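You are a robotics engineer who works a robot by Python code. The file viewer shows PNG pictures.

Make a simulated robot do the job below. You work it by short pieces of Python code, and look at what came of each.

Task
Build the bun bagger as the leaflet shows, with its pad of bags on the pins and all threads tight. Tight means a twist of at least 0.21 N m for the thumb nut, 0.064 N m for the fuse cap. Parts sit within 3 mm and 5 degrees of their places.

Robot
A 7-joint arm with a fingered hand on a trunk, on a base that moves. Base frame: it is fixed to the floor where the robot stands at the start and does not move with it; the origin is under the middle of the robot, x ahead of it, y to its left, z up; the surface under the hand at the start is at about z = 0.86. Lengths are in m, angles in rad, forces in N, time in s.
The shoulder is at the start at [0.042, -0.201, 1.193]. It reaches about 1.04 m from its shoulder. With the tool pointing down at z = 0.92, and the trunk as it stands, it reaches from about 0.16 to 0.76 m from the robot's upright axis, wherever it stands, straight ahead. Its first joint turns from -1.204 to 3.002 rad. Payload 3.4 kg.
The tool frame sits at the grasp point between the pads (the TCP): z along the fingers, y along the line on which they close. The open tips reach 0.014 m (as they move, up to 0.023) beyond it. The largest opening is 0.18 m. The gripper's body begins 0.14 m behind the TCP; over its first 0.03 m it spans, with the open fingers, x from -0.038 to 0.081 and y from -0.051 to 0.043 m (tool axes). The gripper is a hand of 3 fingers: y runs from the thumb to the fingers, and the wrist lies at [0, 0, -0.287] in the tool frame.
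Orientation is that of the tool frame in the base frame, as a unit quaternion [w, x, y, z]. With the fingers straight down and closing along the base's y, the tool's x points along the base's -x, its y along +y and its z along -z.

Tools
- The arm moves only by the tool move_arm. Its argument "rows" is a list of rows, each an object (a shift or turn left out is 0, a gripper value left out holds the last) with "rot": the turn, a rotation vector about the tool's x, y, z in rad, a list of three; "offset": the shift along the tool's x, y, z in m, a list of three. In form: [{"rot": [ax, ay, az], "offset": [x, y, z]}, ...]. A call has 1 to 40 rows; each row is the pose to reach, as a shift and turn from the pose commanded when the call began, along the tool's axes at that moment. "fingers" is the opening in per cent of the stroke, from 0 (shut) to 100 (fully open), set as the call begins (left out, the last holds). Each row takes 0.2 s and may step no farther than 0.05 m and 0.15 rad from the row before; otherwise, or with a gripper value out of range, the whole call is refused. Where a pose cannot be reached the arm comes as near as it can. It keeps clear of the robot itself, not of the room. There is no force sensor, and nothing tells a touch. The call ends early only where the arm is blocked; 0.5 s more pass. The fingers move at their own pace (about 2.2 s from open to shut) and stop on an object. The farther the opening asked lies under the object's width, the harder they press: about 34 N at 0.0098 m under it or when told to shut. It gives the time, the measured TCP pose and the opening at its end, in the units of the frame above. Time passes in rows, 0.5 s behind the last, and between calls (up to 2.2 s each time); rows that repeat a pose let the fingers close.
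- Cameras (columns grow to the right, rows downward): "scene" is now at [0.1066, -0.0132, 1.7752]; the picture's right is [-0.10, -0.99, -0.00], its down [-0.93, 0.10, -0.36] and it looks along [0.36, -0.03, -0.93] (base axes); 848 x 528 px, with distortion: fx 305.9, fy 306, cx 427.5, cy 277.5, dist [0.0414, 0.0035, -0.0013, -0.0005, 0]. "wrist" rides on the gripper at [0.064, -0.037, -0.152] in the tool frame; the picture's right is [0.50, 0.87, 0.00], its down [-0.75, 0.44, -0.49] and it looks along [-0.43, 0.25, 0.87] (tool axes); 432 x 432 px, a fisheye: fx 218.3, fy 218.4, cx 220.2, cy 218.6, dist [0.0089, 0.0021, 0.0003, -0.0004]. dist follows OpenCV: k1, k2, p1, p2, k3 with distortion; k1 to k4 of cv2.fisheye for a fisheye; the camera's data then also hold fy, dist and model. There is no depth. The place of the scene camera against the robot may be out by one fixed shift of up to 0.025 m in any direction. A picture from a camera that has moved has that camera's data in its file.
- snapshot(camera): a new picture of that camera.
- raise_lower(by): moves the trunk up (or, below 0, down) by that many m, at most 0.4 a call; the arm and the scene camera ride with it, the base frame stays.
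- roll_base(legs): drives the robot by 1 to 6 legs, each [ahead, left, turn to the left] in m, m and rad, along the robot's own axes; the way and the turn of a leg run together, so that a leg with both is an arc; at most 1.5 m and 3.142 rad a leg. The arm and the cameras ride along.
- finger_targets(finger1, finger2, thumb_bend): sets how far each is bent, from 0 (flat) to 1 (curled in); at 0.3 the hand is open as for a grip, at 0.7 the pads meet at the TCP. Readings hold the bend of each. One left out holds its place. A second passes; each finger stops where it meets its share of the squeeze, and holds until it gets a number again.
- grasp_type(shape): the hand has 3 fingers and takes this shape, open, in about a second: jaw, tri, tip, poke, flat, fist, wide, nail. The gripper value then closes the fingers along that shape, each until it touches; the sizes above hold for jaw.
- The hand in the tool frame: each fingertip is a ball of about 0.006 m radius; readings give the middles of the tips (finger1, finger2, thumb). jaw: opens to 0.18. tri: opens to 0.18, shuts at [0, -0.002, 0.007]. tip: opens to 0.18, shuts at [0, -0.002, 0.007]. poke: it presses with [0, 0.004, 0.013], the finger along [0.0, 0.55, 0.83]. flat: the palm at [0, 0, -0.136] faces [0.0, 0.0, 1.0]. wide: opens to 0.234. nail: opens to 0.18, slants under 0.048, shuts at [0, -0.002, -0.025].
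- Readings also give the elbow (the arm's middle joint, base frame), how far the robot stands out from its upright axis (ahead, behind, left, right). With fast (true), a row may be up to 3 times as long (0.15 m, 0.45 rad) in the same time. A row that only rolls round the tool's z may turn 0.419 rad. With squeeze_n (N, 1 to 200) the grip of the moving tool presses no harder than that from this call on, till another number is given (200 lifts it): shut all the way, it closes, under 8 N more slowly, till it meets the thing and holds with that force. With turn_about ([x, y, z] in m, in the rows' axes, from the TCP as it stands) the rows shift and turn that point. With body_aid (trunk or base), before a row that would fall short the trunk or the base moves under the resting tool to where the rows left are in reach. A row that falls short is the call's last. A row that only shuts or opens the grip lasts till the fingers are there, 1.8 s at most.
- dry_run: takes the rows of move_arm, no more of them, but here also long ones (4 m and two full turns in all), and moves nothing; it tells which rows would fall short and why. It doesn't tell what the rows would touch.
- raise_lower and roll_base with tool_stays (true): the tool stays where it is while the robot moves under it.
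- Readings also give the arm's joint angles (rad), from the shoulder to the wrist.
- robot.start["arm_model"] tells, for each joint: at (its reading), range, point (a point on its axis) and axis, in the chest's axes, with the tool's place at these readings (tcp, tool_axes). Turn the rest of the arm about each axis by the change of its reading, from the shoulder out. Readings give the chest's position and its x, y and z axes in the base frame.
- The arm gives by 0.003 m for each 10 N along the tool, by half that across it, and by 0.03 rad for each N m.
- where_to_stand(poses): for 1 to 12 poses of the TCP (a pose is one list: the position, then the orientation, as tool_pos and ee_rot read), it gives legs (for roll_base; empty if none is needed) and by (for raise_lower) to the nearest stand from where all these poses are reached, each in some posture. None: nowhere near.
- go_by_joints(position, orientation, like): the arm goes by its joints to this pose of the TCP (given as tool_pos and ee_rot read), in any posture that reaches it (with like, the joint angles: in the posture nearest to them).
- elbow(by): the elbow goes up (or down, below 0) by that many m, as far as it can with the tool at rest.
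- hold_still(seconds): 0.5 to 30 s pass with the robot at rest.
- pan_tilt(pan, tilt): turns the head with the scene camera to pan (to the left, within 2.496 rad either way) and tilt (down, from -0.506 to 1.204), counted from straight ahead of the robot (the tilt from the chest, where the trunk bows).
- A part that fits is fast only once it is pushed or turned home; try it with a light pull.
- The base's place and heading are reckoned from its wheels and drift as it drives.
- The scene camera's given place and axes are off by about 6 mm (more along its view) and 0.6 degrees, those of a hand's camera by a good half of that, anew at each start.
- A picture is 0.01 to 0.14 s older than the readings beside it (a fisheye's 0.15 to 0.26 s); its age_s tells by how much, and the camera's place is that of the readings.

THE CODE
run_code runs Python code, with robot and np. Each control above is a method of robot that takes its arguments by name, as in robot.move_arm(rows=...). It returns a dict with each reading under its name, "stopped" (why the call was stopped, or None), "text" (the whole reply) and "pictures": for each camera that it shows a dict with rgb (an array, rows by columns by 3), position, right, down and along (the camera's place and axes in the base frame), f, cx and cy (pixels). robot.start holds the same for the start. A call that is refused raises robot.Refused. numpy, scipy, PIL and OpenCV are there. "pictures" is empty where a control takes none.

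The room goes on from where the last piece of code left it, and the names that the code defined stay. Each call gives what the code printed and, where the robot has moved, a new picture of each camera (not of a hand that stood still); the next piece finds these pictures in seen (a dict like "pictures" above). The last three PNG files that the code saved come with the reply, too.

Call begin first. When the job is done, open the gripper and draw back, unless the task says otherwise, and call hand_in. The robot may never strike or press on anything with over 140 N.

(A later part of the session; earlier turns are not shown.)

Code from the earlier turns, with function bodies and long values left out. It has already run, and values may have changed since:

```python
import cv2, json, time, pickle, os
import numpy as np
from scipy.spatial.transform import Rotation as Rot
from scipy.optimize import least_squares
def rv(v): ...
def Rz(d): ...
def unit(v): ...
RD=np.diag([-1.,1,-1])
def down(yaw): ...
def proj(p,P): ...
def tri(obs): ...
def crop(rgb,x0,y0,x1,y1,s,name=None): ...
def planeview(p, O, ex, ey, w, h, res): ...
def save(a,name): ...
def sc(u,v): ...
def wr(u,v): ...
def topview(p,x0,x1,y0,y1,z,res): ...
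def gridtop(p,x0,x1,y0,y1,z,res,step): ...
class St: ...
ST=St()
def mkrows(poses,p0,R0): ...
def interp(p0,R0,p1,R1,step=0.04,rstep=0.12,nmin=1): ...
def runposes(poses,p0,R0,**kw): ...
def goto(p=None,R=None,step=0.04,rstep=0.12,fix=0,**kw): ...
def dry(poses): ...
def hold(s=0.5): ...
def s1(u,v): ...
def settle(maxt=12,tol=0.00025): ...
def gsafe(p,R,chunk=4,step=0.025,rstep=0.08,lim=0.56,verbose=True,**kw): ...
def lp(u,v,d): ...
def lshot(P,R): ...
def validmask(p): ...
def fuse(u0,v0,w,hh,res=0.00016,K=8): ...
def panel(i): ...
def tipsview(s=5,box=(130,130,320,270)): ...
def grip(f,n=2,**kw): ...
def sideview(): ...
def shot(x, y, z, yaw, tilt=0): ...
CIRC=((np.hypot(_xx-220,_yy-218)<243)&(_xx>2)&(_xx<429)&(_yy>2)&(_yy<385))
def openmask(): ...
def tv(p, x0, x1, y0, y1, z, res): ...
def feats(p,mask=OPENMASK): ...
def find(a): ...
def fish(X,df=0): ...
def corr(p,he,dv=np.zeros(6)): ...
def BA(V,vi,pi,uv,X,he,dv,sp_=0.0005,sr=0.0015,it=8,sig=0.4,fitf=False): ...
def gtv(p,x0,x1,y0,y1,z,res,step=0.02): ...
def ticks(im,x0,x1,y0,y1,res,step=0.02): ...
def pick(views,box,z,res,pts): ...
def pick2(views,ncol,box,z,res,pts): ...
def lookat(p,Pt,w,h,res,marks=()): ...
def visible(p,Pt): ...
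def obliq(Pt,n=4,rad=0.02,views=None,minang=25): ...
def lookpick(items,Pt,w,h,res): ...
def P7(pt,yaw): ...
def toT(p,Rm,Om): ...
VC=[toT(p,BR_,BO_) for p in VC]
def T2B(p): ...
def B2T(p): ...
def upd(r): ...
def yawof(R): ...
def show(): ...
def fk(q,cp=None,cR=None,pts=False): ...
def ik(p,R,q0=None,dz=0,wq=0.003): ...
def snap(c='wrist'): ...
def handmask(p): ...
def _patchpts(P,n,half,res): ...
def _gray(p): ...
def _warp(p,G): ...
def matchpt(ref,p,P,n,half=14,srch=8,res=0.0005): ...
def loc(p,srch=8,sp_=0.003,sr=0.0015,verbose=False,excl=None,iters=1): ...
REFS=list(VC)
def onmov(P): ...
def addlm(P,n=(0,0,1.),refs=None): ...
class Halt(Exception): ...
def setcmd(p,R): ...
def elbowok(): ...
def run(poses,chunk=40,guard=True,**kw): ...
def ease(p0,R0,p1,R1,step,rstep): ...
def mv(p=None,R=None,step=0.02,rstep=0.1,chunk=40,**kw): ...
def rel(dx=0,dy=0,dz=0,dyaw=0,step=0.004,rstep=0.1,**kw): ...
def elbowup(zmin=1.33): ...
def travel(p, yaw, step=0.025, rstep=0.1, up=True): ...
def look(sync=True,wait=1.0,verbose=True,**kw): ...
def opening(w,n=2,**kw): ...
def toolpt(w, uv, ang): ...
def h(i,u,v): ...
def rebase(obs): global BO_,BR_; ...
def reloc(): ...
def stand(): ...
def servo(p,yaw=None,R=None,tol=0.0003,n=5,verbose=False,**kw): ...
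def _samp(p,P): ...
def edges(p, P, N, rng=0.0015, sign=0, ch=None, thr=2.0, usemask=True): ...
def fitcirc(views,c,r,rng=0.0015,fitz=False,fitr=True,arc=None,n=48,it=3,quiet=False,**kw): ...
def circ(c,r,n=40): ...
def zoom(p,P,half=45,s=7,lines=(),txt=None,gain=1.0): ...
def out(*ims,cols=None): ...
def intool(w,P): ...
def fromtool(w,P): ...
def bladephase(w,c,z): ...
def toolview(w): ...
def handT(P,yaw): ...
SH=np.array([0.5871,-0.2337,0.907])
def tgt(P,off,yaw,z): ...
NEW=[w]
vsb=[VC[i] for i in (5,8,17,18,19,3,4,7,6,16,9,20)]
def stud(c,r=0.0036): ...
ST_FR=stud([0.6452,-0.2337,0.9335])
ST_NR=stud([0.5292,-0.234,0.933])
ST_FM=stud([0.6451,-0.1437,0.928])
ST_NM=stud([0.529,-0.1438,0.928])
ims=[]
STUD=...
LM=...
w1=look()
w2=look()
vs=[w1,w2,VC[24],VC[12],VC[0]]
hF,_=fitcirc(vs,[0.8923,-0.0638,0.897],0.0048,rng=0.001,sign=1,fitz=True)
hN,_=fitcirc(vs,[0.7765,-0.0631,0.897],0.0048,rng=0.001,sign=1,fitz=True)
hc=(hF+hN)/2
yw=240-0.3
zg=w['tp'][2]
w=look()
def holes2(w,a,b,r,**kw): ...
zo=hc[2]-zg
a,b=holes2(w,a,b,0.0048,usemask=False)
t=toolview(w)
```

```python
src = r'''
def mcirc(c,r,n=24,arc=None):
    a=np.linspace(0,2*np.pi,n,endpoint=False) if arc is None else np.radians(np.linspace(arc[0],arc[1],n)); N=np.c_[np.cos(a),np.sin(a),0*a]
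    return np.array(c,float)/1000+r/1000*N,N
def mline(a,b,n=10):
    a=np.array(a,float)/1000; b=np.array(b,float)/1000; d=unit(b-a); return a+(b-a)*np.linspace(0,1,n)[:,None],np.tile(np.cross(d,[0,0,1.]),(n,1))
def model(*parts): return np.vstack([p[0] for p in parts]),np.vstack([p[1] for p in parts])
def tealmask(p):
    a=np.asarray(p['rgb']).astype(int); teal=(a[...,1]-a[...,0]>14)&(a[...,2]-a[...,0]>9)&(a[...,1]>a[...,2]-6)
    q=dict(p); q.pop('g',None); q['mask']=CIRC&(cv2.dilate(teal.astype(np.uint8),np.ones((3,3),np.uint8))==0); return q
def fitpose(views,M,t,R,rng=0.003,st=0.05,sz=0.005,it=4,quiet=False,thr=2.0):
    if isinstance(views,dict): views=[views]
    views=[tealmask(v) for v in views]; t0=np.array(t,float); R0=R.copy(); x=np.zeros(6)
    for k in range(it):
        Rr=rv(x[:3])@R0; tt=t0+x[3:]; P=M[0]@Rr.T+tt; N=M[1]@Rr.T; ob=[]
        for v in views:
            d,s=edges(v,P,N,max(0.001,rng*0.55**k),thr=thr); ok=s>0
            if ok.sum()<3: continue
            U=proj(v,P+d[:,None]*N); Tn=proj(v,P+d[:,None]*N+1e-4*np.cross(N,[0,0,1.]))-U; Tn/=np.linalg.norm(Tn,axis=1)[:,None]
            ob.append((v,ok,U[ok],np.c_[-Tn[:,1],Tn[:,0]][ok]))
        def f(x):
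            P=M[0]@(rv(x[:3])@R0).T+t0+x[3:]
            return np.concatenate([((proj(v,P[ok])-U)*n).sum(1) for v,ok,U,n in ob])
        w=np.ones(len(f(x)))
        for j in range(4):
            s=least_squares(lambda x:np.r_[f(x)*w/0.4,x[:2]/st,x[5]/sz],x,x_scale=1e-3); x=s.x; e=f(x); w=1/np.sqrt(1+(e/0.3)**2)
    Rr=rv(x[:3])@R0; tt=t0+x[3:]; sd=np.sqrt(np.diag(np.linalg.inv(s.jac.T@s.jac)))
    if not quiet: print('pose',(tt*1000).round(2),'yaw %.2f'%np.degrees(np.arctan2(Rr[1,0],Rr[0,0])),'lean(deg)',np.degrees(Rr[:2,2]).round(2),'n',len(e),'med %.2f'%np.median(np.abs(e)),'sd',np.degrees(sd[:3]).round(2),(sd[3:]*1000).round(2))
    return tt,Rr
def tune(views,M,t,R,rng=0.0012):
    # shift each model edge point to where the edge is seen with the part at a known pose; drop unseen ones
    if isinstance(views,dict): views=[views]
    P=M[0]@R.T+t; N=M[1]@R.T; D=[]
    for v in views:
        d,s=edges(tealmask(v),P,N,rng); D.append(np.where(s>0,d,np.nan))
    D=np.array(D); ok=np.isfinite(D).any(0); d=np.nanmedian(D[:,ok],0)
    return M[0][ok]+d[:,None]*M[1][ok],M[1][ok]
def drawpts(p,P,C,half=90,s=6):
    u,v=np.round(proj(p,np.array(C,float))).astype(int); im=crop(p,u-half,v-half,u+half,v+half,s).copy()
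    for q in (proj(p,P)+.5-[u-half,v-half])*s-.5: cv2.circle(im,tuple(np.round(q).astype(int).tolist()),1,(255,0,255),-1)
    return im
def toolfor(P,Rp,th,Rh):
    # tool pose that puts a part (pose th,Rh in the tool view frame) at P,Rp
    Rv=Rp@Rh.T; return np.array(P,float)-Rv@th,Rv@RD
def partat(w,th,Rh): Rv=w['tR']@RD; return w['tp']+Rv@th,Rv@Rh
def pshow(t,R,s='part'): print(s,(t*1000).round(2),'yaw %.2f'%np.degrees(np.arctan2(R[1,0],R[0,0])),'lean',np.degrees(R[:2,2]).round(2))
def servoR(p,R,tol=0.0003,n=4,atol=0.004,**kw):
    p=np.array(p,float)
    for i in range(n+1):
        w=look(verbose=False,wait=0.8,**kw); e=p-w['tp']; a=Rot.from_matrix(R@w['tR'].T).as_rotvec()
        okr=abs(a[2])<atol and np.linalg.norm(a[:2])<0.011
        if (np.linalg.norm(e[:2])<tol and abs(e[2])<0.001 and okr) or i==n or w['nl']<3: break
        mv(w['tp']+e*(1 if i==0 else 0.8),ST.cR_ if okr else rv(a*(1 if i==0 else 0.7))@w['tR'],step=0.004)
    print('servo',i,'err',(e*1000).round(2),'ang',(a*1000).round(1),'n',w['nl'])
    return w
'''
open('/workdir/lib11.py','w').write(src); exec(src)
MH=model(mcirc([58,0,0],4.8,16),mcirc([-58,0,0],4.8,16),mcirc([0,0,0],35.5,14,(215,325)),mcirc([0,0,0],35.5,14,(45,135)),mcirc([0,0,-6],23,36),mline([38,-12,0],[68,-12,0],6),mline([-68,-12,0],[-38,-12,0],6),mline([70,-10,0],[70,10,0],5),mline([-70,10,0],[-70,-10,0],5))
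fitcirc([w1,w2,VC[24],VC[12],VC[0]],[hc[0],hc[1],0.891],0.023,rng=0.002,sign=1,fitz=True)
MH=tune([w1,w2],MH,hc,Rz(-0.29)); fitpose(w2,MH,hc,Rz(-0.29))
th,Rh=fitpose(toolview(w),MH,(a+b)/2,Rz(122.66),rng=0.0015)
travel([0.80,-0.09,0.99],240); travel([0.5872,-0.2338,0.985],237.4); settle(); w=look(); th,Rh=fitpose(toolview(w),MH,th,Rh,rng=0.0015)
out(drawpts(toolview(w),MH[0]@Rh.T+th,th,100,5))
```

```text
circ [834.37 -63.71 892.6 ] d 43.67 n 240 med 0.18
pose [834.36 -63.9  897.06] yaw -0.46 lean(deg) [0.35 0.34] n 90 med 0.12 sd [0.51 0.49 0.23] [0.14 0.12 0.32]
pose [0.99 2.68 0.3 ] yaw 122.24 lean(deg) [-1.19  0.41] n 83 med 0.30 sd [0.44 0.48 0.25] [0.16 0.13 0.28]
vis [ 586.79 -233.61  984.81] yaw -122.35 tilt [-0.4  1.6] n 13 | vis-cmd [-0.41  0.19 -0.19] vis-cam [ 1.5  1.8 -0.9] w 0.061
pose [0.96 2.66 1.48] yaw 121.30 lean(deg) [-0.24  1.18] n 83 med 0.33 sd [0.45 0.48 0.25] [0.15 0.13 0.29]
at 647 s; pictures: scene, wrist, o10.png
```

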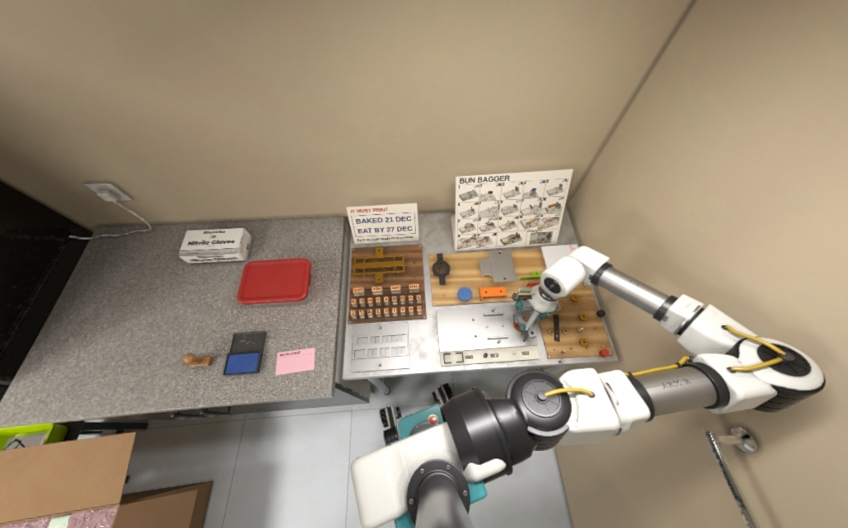

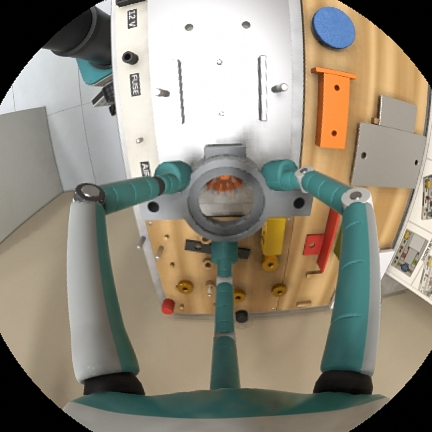

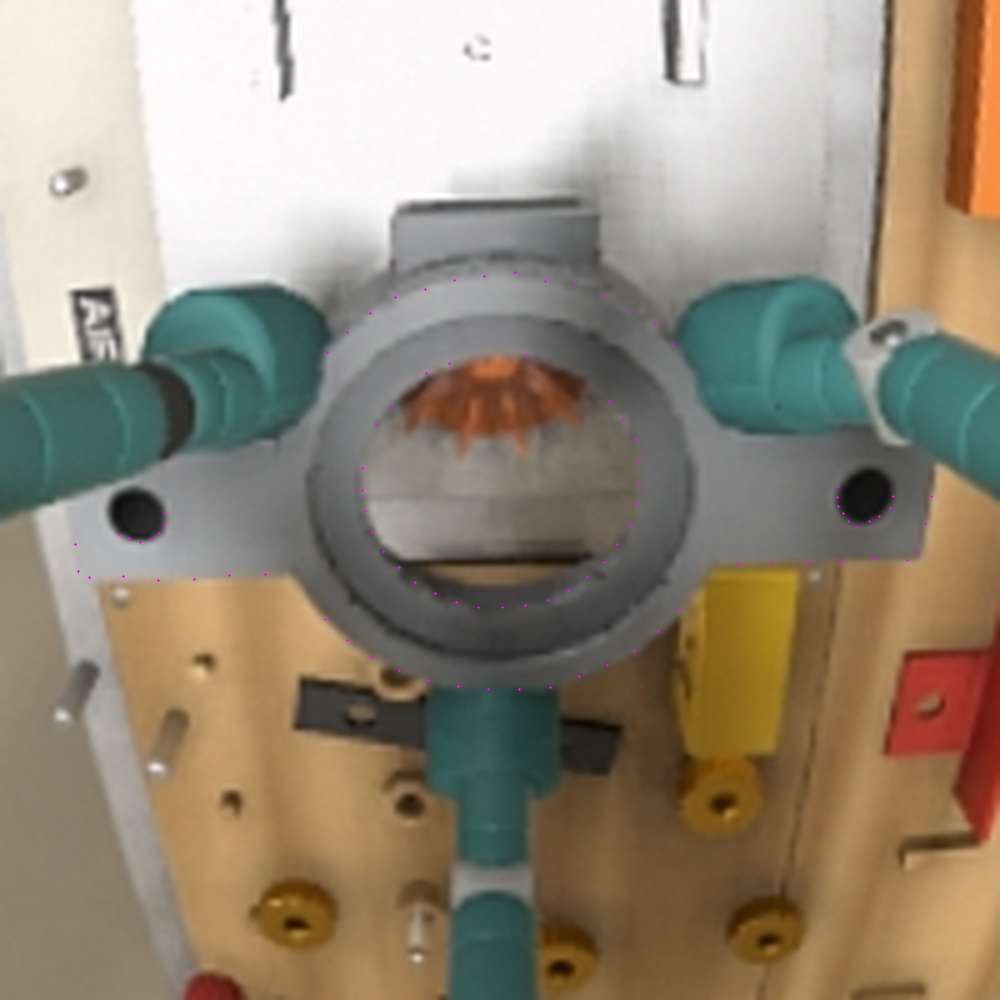

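```python
MH=model(mcirc([58,0,0],4.75,20),mcirc([-58,0,0],4.75,20),mcirc([0,0,0],35.5,8,(215,250)),mcirc([0,0,0],35.5,8,(290,325)),mcirc([0,0,-4.6],21.85,30,(-30,210)),mline([38,-12,0],[68,-12,0],8),mline([-68,-12,0],[-38,-12,0],8))
fitpose(w2,MH,hc,Rz(-0.29),rng=0.0015); fitpose(w1,MH,hc,Rz(-0.29),rng=0.0015)
for i in range(3):
    w=look(wait=1.5); print(ST.tips); th,Rh=fitpose(toolview(w),MH,th,Rh,rng=0.0015)
a,b=holes2(w,th+Rh@[0.058,0,0],th+Rh@[-0.058,0,0],0.0048,usemask=False)
out(drawpts(toolview(w),MH[0]@Rh.T+th,th,100,6))
```

```text
pose [834.4  -63.7  897.47] yaw -0.09 lean(deg) [-0.26 -0.38] n 83 med 0.12 sd [0.7  0.63 0.29] [0.14 0.15 0.38]
pose [834.12 -63.4  897.4 ] yaw 0.09 lean(deg) [-0.73 -0.88] n 61 med 0.18 sd [1.36 1.19 0.49] [0.19 0.28 1.01]
vis [ 586.79 -233.59  984.79] yaw -122.35 tilt [-0.4  1.6] n 13 | vis-cmd [-0.    0.02 -0.02] vis-cam [ 1.5  1.8 -0.9] w 0.0615
[[ 0.0318  0.0205  0.0072]
 [-0.0321  0.0194  0.0058]
 [ 0.0005 -0.0342  0.0056]]
pose [0.73 2.44 1.63] yaw 122.12 lean(deg) [-0.5   0.08] n 93 med 0.13 sd [0.44 0.47 0.23] [0.13 0.13 0.21]
vis [ 586.88 -233.6   984.9 ] yaw -122.33 tilt [-0.4  1.5] n 14 | vis-cmd [ 0.09 -0.01  0.11] vis-cam [ 1.6  1.8 -0.8] w 0.0615
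[[ 0.0318  0.0205  0.0072]
 [-0.0321  0.0194  0.0058]
 [ 0.0005 -0.0342  0.0056]]
pose [0.69 2.39 1.67] yaw 122.26 lean(deg) [-0.5  -0.06] n 93 med 0.15 sd [0.43 0.47 0.22] [0.13 0.12 0.21]
vis [ 586.8  -233.61  984.83] yaw -122.35 tilt [-0.4  1.6] n 13 | vis-cmd [-0.08 -0.01 -0.07] vis-cam [ 1.5  1.8 -0.8] w 0.0615
[[ 0.031   0.0197  0.0063]
 [-0.0321  0.0194  0.0058]
 [ 0.0005 -0.0342  0.0056]]
pose [0.81 2.35 1.55] yaw 121.89 lean(deg) [-0.61  0.05] n 97 med 0.13 sd [0.43 0.45 0.22] [0.13 0.12 0.21]
circ [-29.76  51.66   1.17] d 9.52 n 48 med 0.08
circ [ 31.49 -46.89   1.92] d 9.64 n 48 med 0.08
mid [0.87 2.38 1.55] len 116.04 ang 121.86
at 652 s; pictures: scene, wrist, o11.png
```

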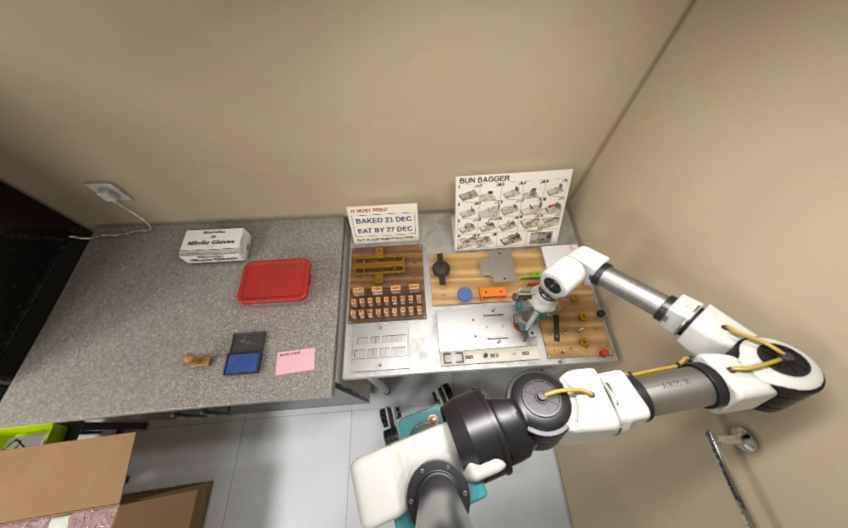

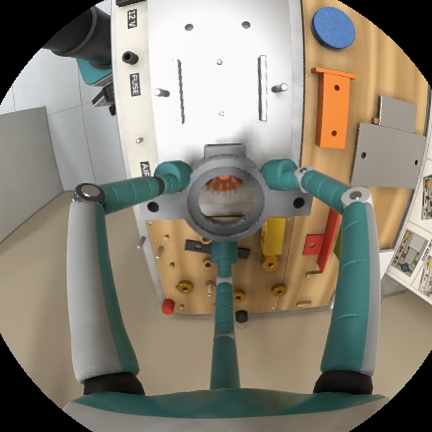

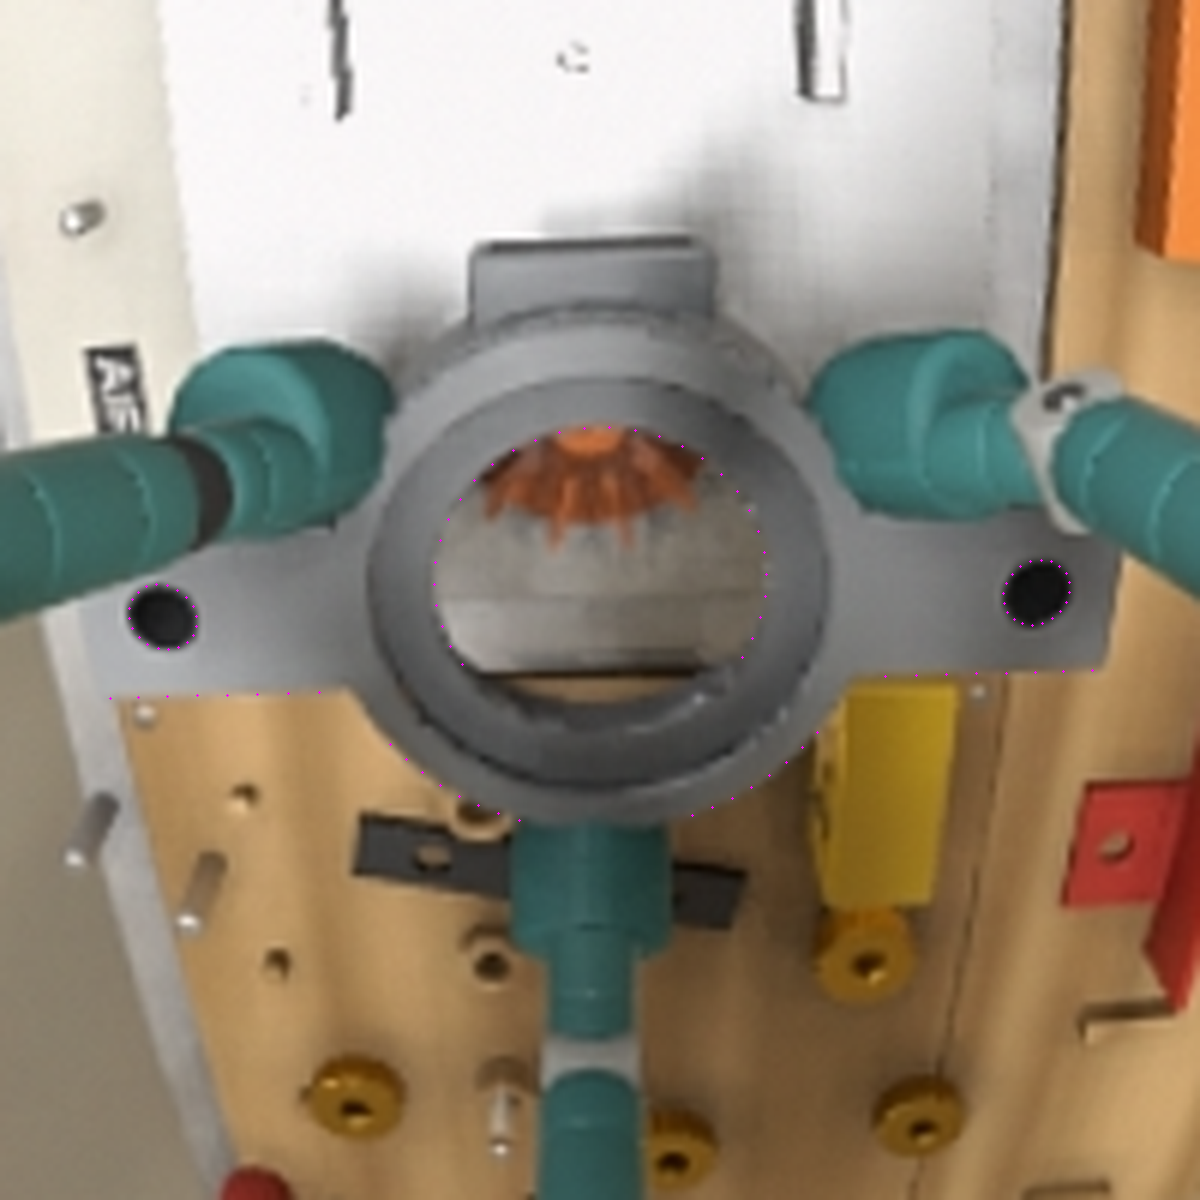

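```python
def level(Rh,k=1.0):
    yaw=np.degrees(np.arctan2(Rh[1,0],Rh[0,0])); w=Rot.from_matrix(Rh@Rz(-yaw)).as_rotvec(); return rv(k*w)@Rz(yaw)
def lower(steps,M,th,Rh,lag=0.0018,slip=0.0012,rng=0.0012,step=0.002):
    t0=th.copy()
    for dz in steps:
        rel(dz=-dz,step=step); w=look(sync=False,verbose=False,wait=0.8); L=w['tp'][2]-ST.cp_[2]
        if M is not None:
            th,Rh=fitpose(toolview(w),M,th,Rh,rng=rng,quiet=True,it=2); t,R=partat(w,th,Rh)
            print('lag %.1f'%(L*1000),'tcp',(w['tp']*1000).round(1),'inhand',((th-t0)*1000).round(1),end=' '); pshow(t,R)
        else: print('lag %.1f'%(L*1000),'tcp',(w['tp']*1000).round(1),'n',w['nl'])
        if L>lag or np.linalg.norm(th-t0)>slip: print('contact'); break
    return w,th,Rh
C0=np.array([0.5872,-0.2338]); BY=0.1
p_,R_=toolfor([*C0,0.9665],Rz(BY),th,level(Rh,0.5)); mv(p_,R_,step=0.006); w=look(); th,Rh=fitpose(toolview(w),MH,th,Rh,rng=0.0012)
p_,R_=toolfor([*C0,0.9655],Rz(BY),th,level(Rh,0.5)); w=servoR(p_,R_); th,Rh=fitpose(toolview(w),MH,th,Rh,rng=0.0012); pshow(*partat(w,th,Rh))
w,th,Rh=lower([3,2,2,3,5,6,6,6,5,3,2,2,2,2],MH,th,Rh)
```

```text
vis [ 586.19 -232.28  964.35] yaw -121.83 tilt [6.5 1.1] n 14 | vis-cmd [ 0.56 -0.41 -0.61] vis-cam [ 2.1  1.2 -0.9] w 0.0615
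pose [0.83 2.22 1.68] yaw 122.02 lean(deg) [-0.1   0.28] n 96 med 0.20 sd [0.43 0.46 0.23] [0.13 0.13 0.22]
servo 4 err [-0.83 -0.47  0.47] ang [-1.9  4.1 -1.2] n 14
pose [0.52 1.48 1.8 ] yaw 121.76 lean(deg) [-0.49  0.07] n 94 med 0.17 sd [0.44 0.46 0.24] [0.13 0.13 0.22]
part [ 587.56 -232.68  965.15] yaw -0.08 lean [-0.06  0.3 ]
lag 0.1 tcp [ 586.  -231.5  960.5] inhand [ 0.2 -0.1 -0.2] part [ 586.74 -232.79  962.1 ] yaw 0.05 lean [-0.52  0.27]
lag 0.3 tcp [ 586.4 -231.5  958.6] inhand [ 0.1 -0.2 -0.2] part [ 587.19 -232.73  960.28] yaw 0.17 lean [-0.56  0.51]
lag -0.1 tcp [ 586.6 -231.4  956.3] inhand [ 0.2 -0.2 -0.2] part [ 587.32 -232.75  957.89] yaw 0.29 lean [-0.67  0.49]
lag -0.2 tcp [ 586.4 -231.5  953.1] inhand [ 0.2 -0.2 -0.2] part [ 587.03 -232.77  954.72] yaw 0.32 lean [-0.7   0.49]
lag 0.2 tcp [ 586.7 -231.4  948.5] inhand [ 0.1 -0.2 -0.3] part [ 587.37 -232.6   949.97] yaw 0.19 lean [-0.24  0.79]
lag -0.0 tcp [ 587.4 -231.7  942.3] inhand [ 0.1 -0.3 -0.4] part [ 588.12 -232.85  943.78] yaw 0.26 lean [-0.13  0.52]
lag -0.1 tcp [ 586.7 -231.6  936.2] inhand [ 0.2 -0.2 -0.6] part [ 587.34 -232.91  937.41] yaw 0.22 lean [-0.28  0.71]
lag 0.3 tcp [ 587.1 -231.6  930.6] inhand [ 0.4 -0.2 -1.1] part [ 587.75 -233.01  931.4 ] yaw 0.15 lean [-0.01  1.47]
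lag 0.5 tcp [ 587.2 -231.7  925.9] inhand [ 0.3 -0.4 -0.5] part [ 587.72 -232.87  927.12] yaw 0.82 lean [-1.43  1.63]
lag 0.9 tcp [ 586.7 -231.7  923.3] inhand [ 0.3 -0.3 -0.8] part [ 587.27 -233.08  924.25] yaw 0.32 lean [-0.25  1.48]
lag 1.2 tcp [ 586.8 -231.8  921.5] inhand [ 0.3 -0.  -0.5] part [ 587.62 -233.18  922.85] yaw 0.96 lean [-1.08  0.94]
lag 0.5 tcp [ 587.3 -231.3  918.9] inhand [ 0.3 -0.  -0.2] part [ 588.14 -232.77  920.45] yaw 1.07 lean [-1.29  1.07]
lag 2.5 tcp [ 587.4 -231.3  918.8] inhand [0.4 0.  0.1] part [ 588.23 -232.83  920.69] yaw 1.09 lean [-1.16  0.48]
contact
at 682 s; pictures: scene, wrist
```

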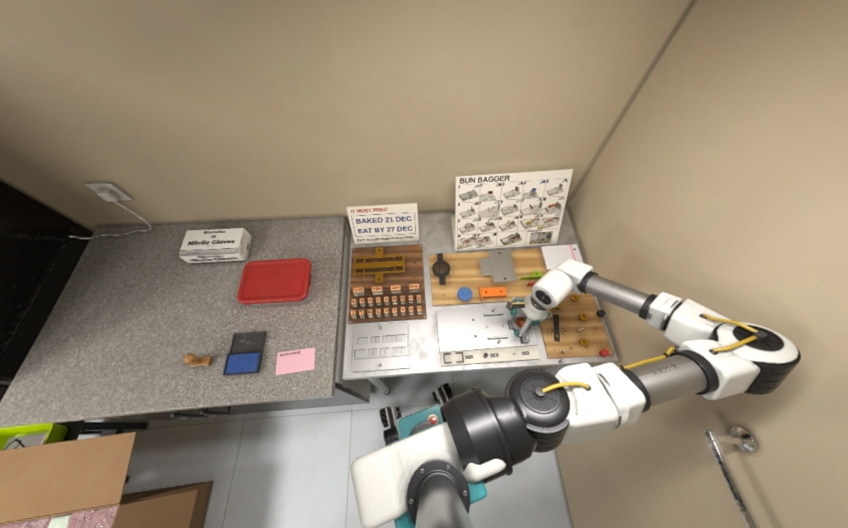

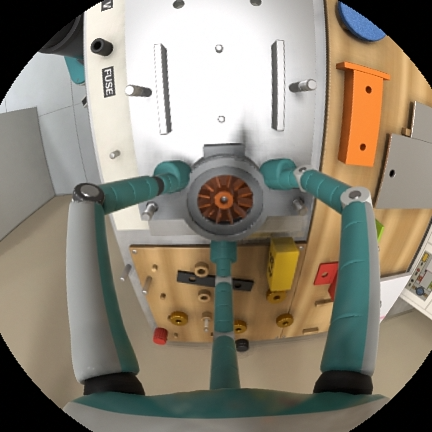

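```python
rel(dz=2.5); rel(dy=-0.8,dx=-0.5); rel(dz=-0.7); opening(0.082,n=1); hold(1); rel(dz=50,step=0.01); w=look()
ch,_=fitcirc(w,[*C0,0.916],0.02185,rng=0.002); hp,hR=fitpose(w,MH,[*C0,0.9206],Rz(0),rng=0.0015,sz=0.0005,st=0.005); NEW.append(w)
a0=zoom(w,hp,80,5,[circ(hp,0.0355),circ(hp,0.029)])
opening(0.068); travel([0.7246,-0.053,0.96],240); w1=look(); mv([0.7246,-0.053,0.92],240,step=0.01); w2=look()
vs=[w1,w2,VC[24],VC[12],VC[0],VC[25]]
fc,fr=fitcirc(vs,[0.7246,-0.0531,0.885],0.028,fitz=True,ch=[-1,0,1],sign=-1)
out(a0,*[zoom(p,fc,40,10,[circ(fc,fr),circ(fc-[0,0,0.005],fr)]) for p in (VC[19],VC[13],VC[17])],cols=2)
```

```text
vis [ 586.61 -232.9   967.96] yaw -121.89 tilt [7.2 1.9] n 15 | vis-cmd [ 0.52 -0.64 -0.19] vis-cam [ 0.3  1.4 -1.6] w 0.0816
circ [ 587.3  -233.33  916.  ] d 43.90 n 48 med 0.19
pose [ 587.23 -233.27  920.74] yaw 0.51 lean(deg) [0.04 0.02] n 68 med 0.18 sd [0.28 0.28 0.17] [0.11 0.16 0.37]
vis [724.19 -51.39 960.54] yaw -120.13 tilt [-3.3  2.8] n 30 | vis-cmd [-0.41  1.61  0.54] vis-cam [ 1.1  1.1 -1.4] w 0.0668
vis [725.17 -54.31 920.15] yaw -120.14 tilt [3.2 1. ] n 29 | vis-cmd [ 0.57 -1.31  0.15] vis-cam [1.8 1.1 0.3] w 0.0668
circ [724.53 -52.96 884.28] d 56.83 n 282 med 0.29
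at 695 s; pictures: scene, wrist, o12.png
```

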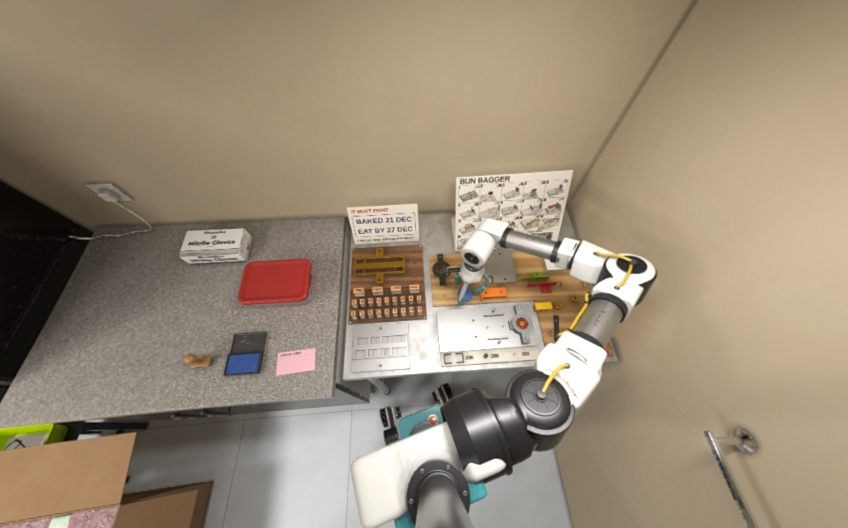

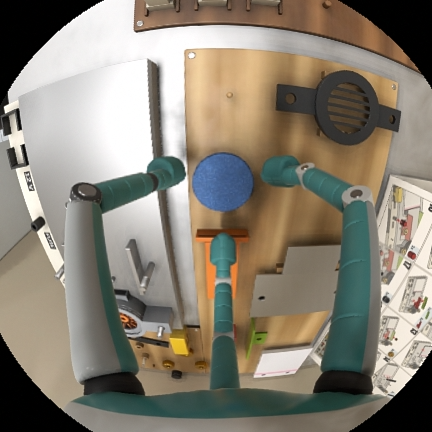

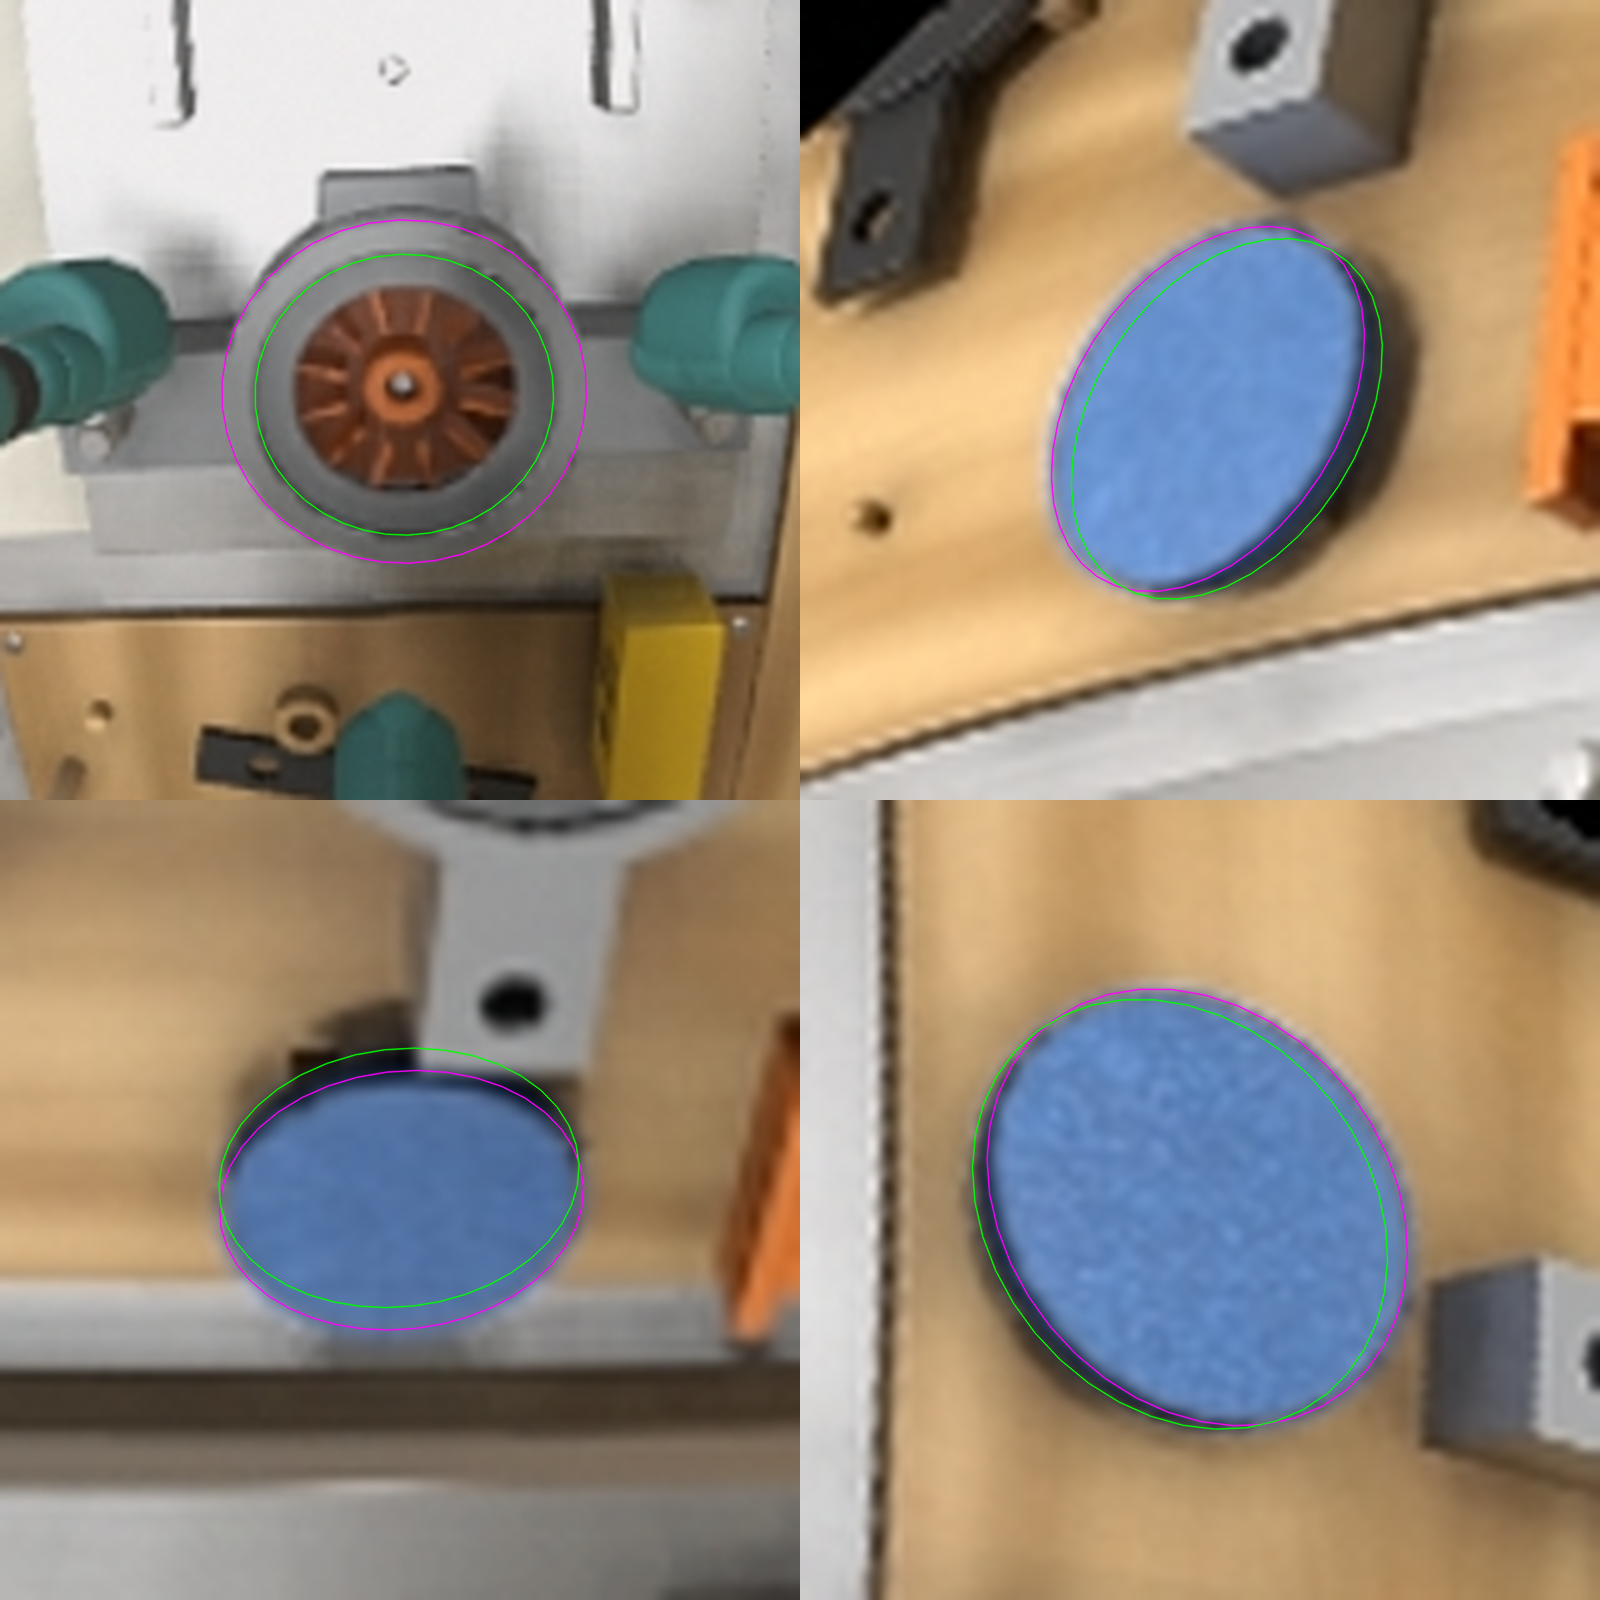

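```python
fc=np.array([0.7246,-0.053,0.8853]); HP=hp.copy()
opening(0.064); travel([fc[0],fc[1],0.92],60); w=servo([fc[0],fc[1],0.908],60,tol=0.0005,n=2)
mv([fc[0],fc[1],0.8908],step=0.005); w=look(); zg=w['tp'][2]
grip(0,n=1,squeeze_n=6); hold(2); print(ST.w); w=look(sync=False); a0=zoom(w,fc,70,5)
rel(dz=15); w=look()
MF=model(mcirc([0,0,0],28,64))
th,Rh=fitpose(toolview(w),MF,[0,0.001,fc[2]-zg],np.eye(3),st=0.02,sz=0.001) if False else (None,None)
t=toolview(w); h,_=fitcirc(tealmask(t),[0,0.001,fc[2]-zg],0.028,rng=0.003,ch=[0,0,1],sign=0)
out(a0,zoom(t,h,70,5,[circ(h,0.028)]))
```

```text
servo 1 err [-0.05  0.28  0.09] ang 0.0076 n 29
vis [725.09 -53.42 891.04] yaw 60.31 tilt [-3.7 -2.7] n 17 | vis-cmd [ 0.49 -0.42  0.24] vis-cam [ 1.6  0.3 -1.4] w 0.0628
0.0522
vis [725.11 -53.45 891.09] yaw 60.30 tilt [-3.7 -2.7] n 16 | vis-cmd [ 0.02 -0.03  0.05] vis-cam [ 1.6  0.3 -1.3] w 0.0516
vis [724.23 -53.03 905.8 ] yaw 60.33 tilt [-3.4 -3.2] n 27 | vis-cmd [-0.86  0.39 -0.24] vis-cam [ 1.1  0.9 -1.5] w 0.0516
circ [-0.23  1.47 -5.74] d 55.37 n 35 med 0.13
at 718 s; pictures: scene, wrist, o13.png
```

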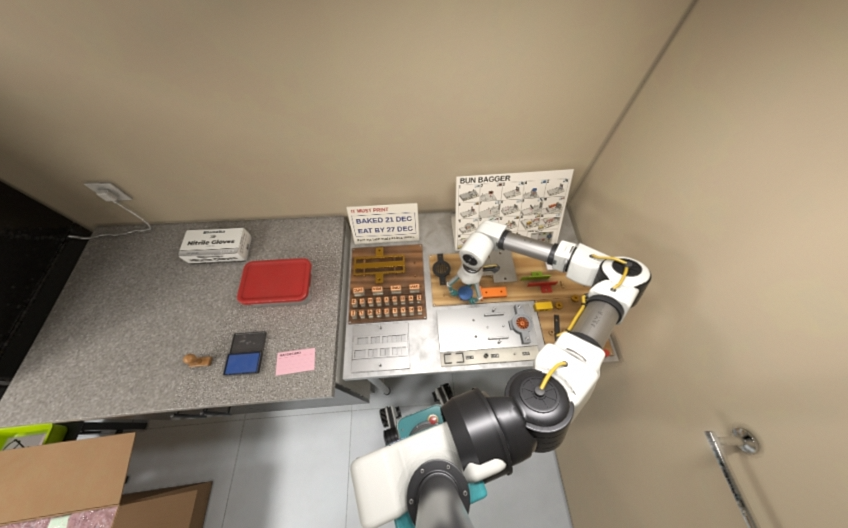

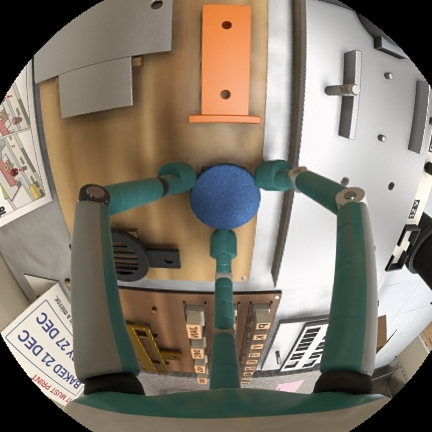

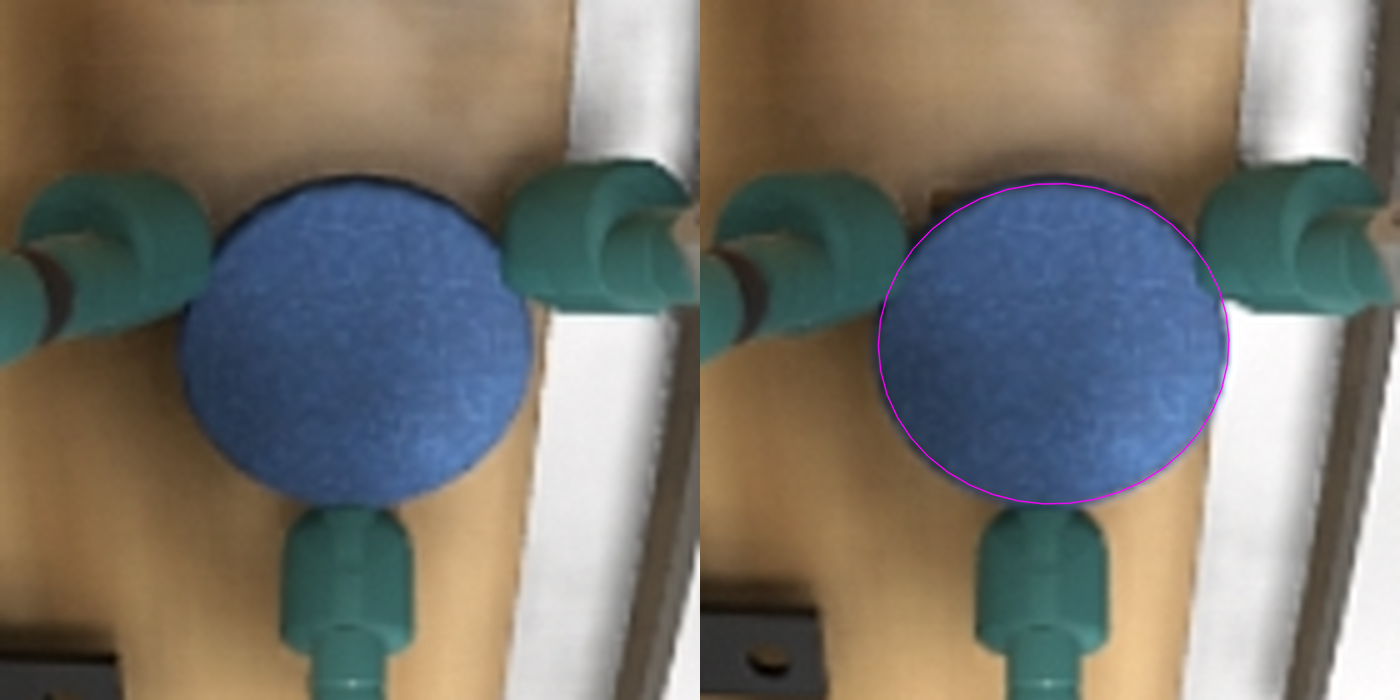

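```python
rel(dz=55,step=0.012); travel(tgt(HP,h,60,0.965),60); settle(); mv(tgt(HP,h,60,0.945),60,step=0.006); w=look()
h,_=fitcirc(tealmask(toolview(w)),h,0.0277,rng=0.002,ch=[0,0,1],sign=0)
w=servoR(tgt(HP,h,60,0.940),down(60))
w,_,_=lower([2,1.5,1.5,1.5,1.5,1.5],None,h,None,lag=0.0012)
h,_=fitcirc(tealmask(toolview(w)),h,0.0277,rng=0.002,ch=[0,0,1],sign=0); print(partat(w,h,np.eye(3))[0])
out(zoom(w,HP,70,6,[circ(HP,0.0355),circ(HP,0.030)]))
```

```text
vis [ 588.18 -233.83  945.33] yaw 59.86 tilt [-2.4 -2. ] n 13 | vis-cmd [-0.44 -0.02  0.33] vis-cam [ 1.6  0.6 -1.2] w 0.0522
circ [ 0.18  0.87 -5.74] d 57.37 n 29 med 0.13
servo 4 err [ 0.13  0.55 -0.26] ang [ 3.8 -2.1  1.9] n 14
lag -0.3 tcp [ 587.9 -234.5  937.9] n 15
lag -0.1 tcp [ 587.2 -233.4  936.7] n 13
lag -0.6 tcp [ 587.4 -233.4  934.6] n 14
lag 0.9 tcp [ 587.4 -233.4  934.6] n 12
lag 2.3 tcp [ 587.5 -233.4  934.5] n 13
contact
circ [ 0.19  1.71 -5.74] d 55.84 n 30 med 0.21
[ 0.5861 -0.2324  0.9288]
at 741 s; pictures: scene, wrist, o14.png
```

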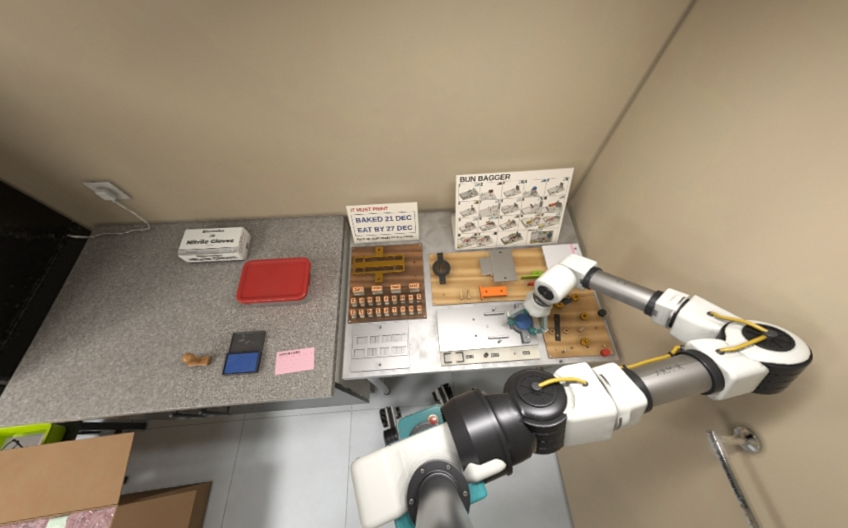

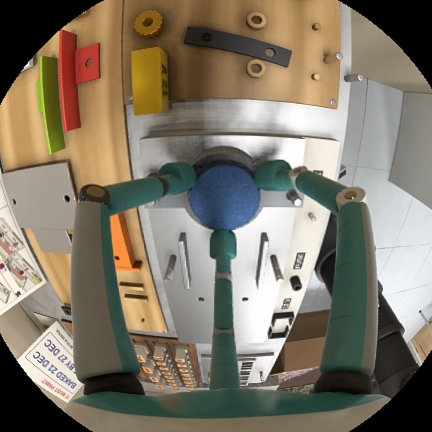

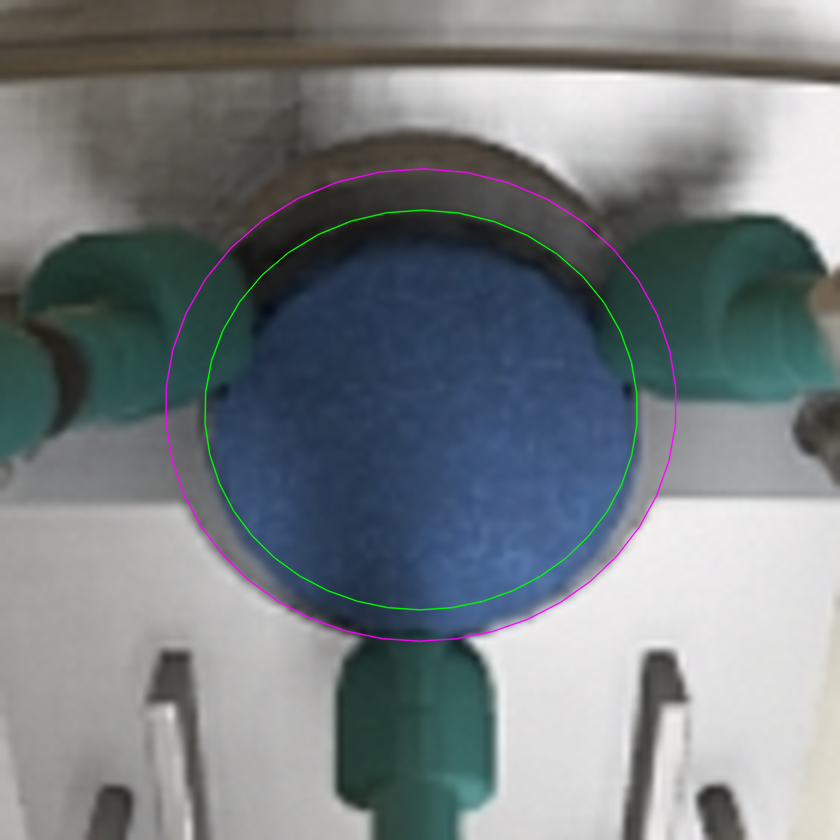

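```python
rel(dz=3.2,step=0.002); w=look(); w=servoR(tgt(HP,[0.0001,0.0015],60,0.9354),down(60),n=3)
opening(0.060,n=1); hold(1); rel(dz=35,step=0.008); w=look()
f2,_=fitcirc(tealmask(w),[HP[0],HP[1],0.9207],0.028,rng=0.002,ch=[-1,0,1],sign=-1)
a0=zoom(w,HP,55,7,[circ(HP,0.0355)]); NEW.append(w)
opening(0.081); travel([0.68,-0.15,0.975],120); w3=look(); a1=zoom(w3,HP,55,7,[circ(HP,0.0355)])
fitcirc([tealmask(w),tealmask(w3)],f2,0.028,rng=0.002,ch=[-1,0,1],sign=-1,fitz=True)
out(a0,a1)
```

```text
vis [ 586.79 -233.35  935.44] yaw 59.88 tilt [-2.8 -2.8] n 15 | vis-cmd [-0.96  1.06 -0.02] vis-cam [1.7 1.1 0.9] w 0.052
servo 3 err [ 0.34 -0.76 -0.51] ang [ 2.4 -2.1  2.3] n 13
vis [ 588.6  -234.1   970.79] yaw 59.89 tilt [-0.8 -2.5] n 13 | vis-cmd [ 0.47 -0.76 -0.12] vis-cam [ 0.4  0.7 -0.6] w 0.0603
circ [ 586.56 -231.52  920.7 ] d 57.94 n 47 med 0.20
vis [ 681.33 -149.28  974.84] yaw 119.73 tilt [-3.5  2.7] n 22 | vis-cmd [ 1.33  0.72 -0.16] vis-cam [ 2.6  0.7 -0.7] w 0.0805
circ [ 586.66 -232.84  924.57] d 56.69 n 80 med 0.24
at 757 s; pictures: scene, wrist, o15.png
```

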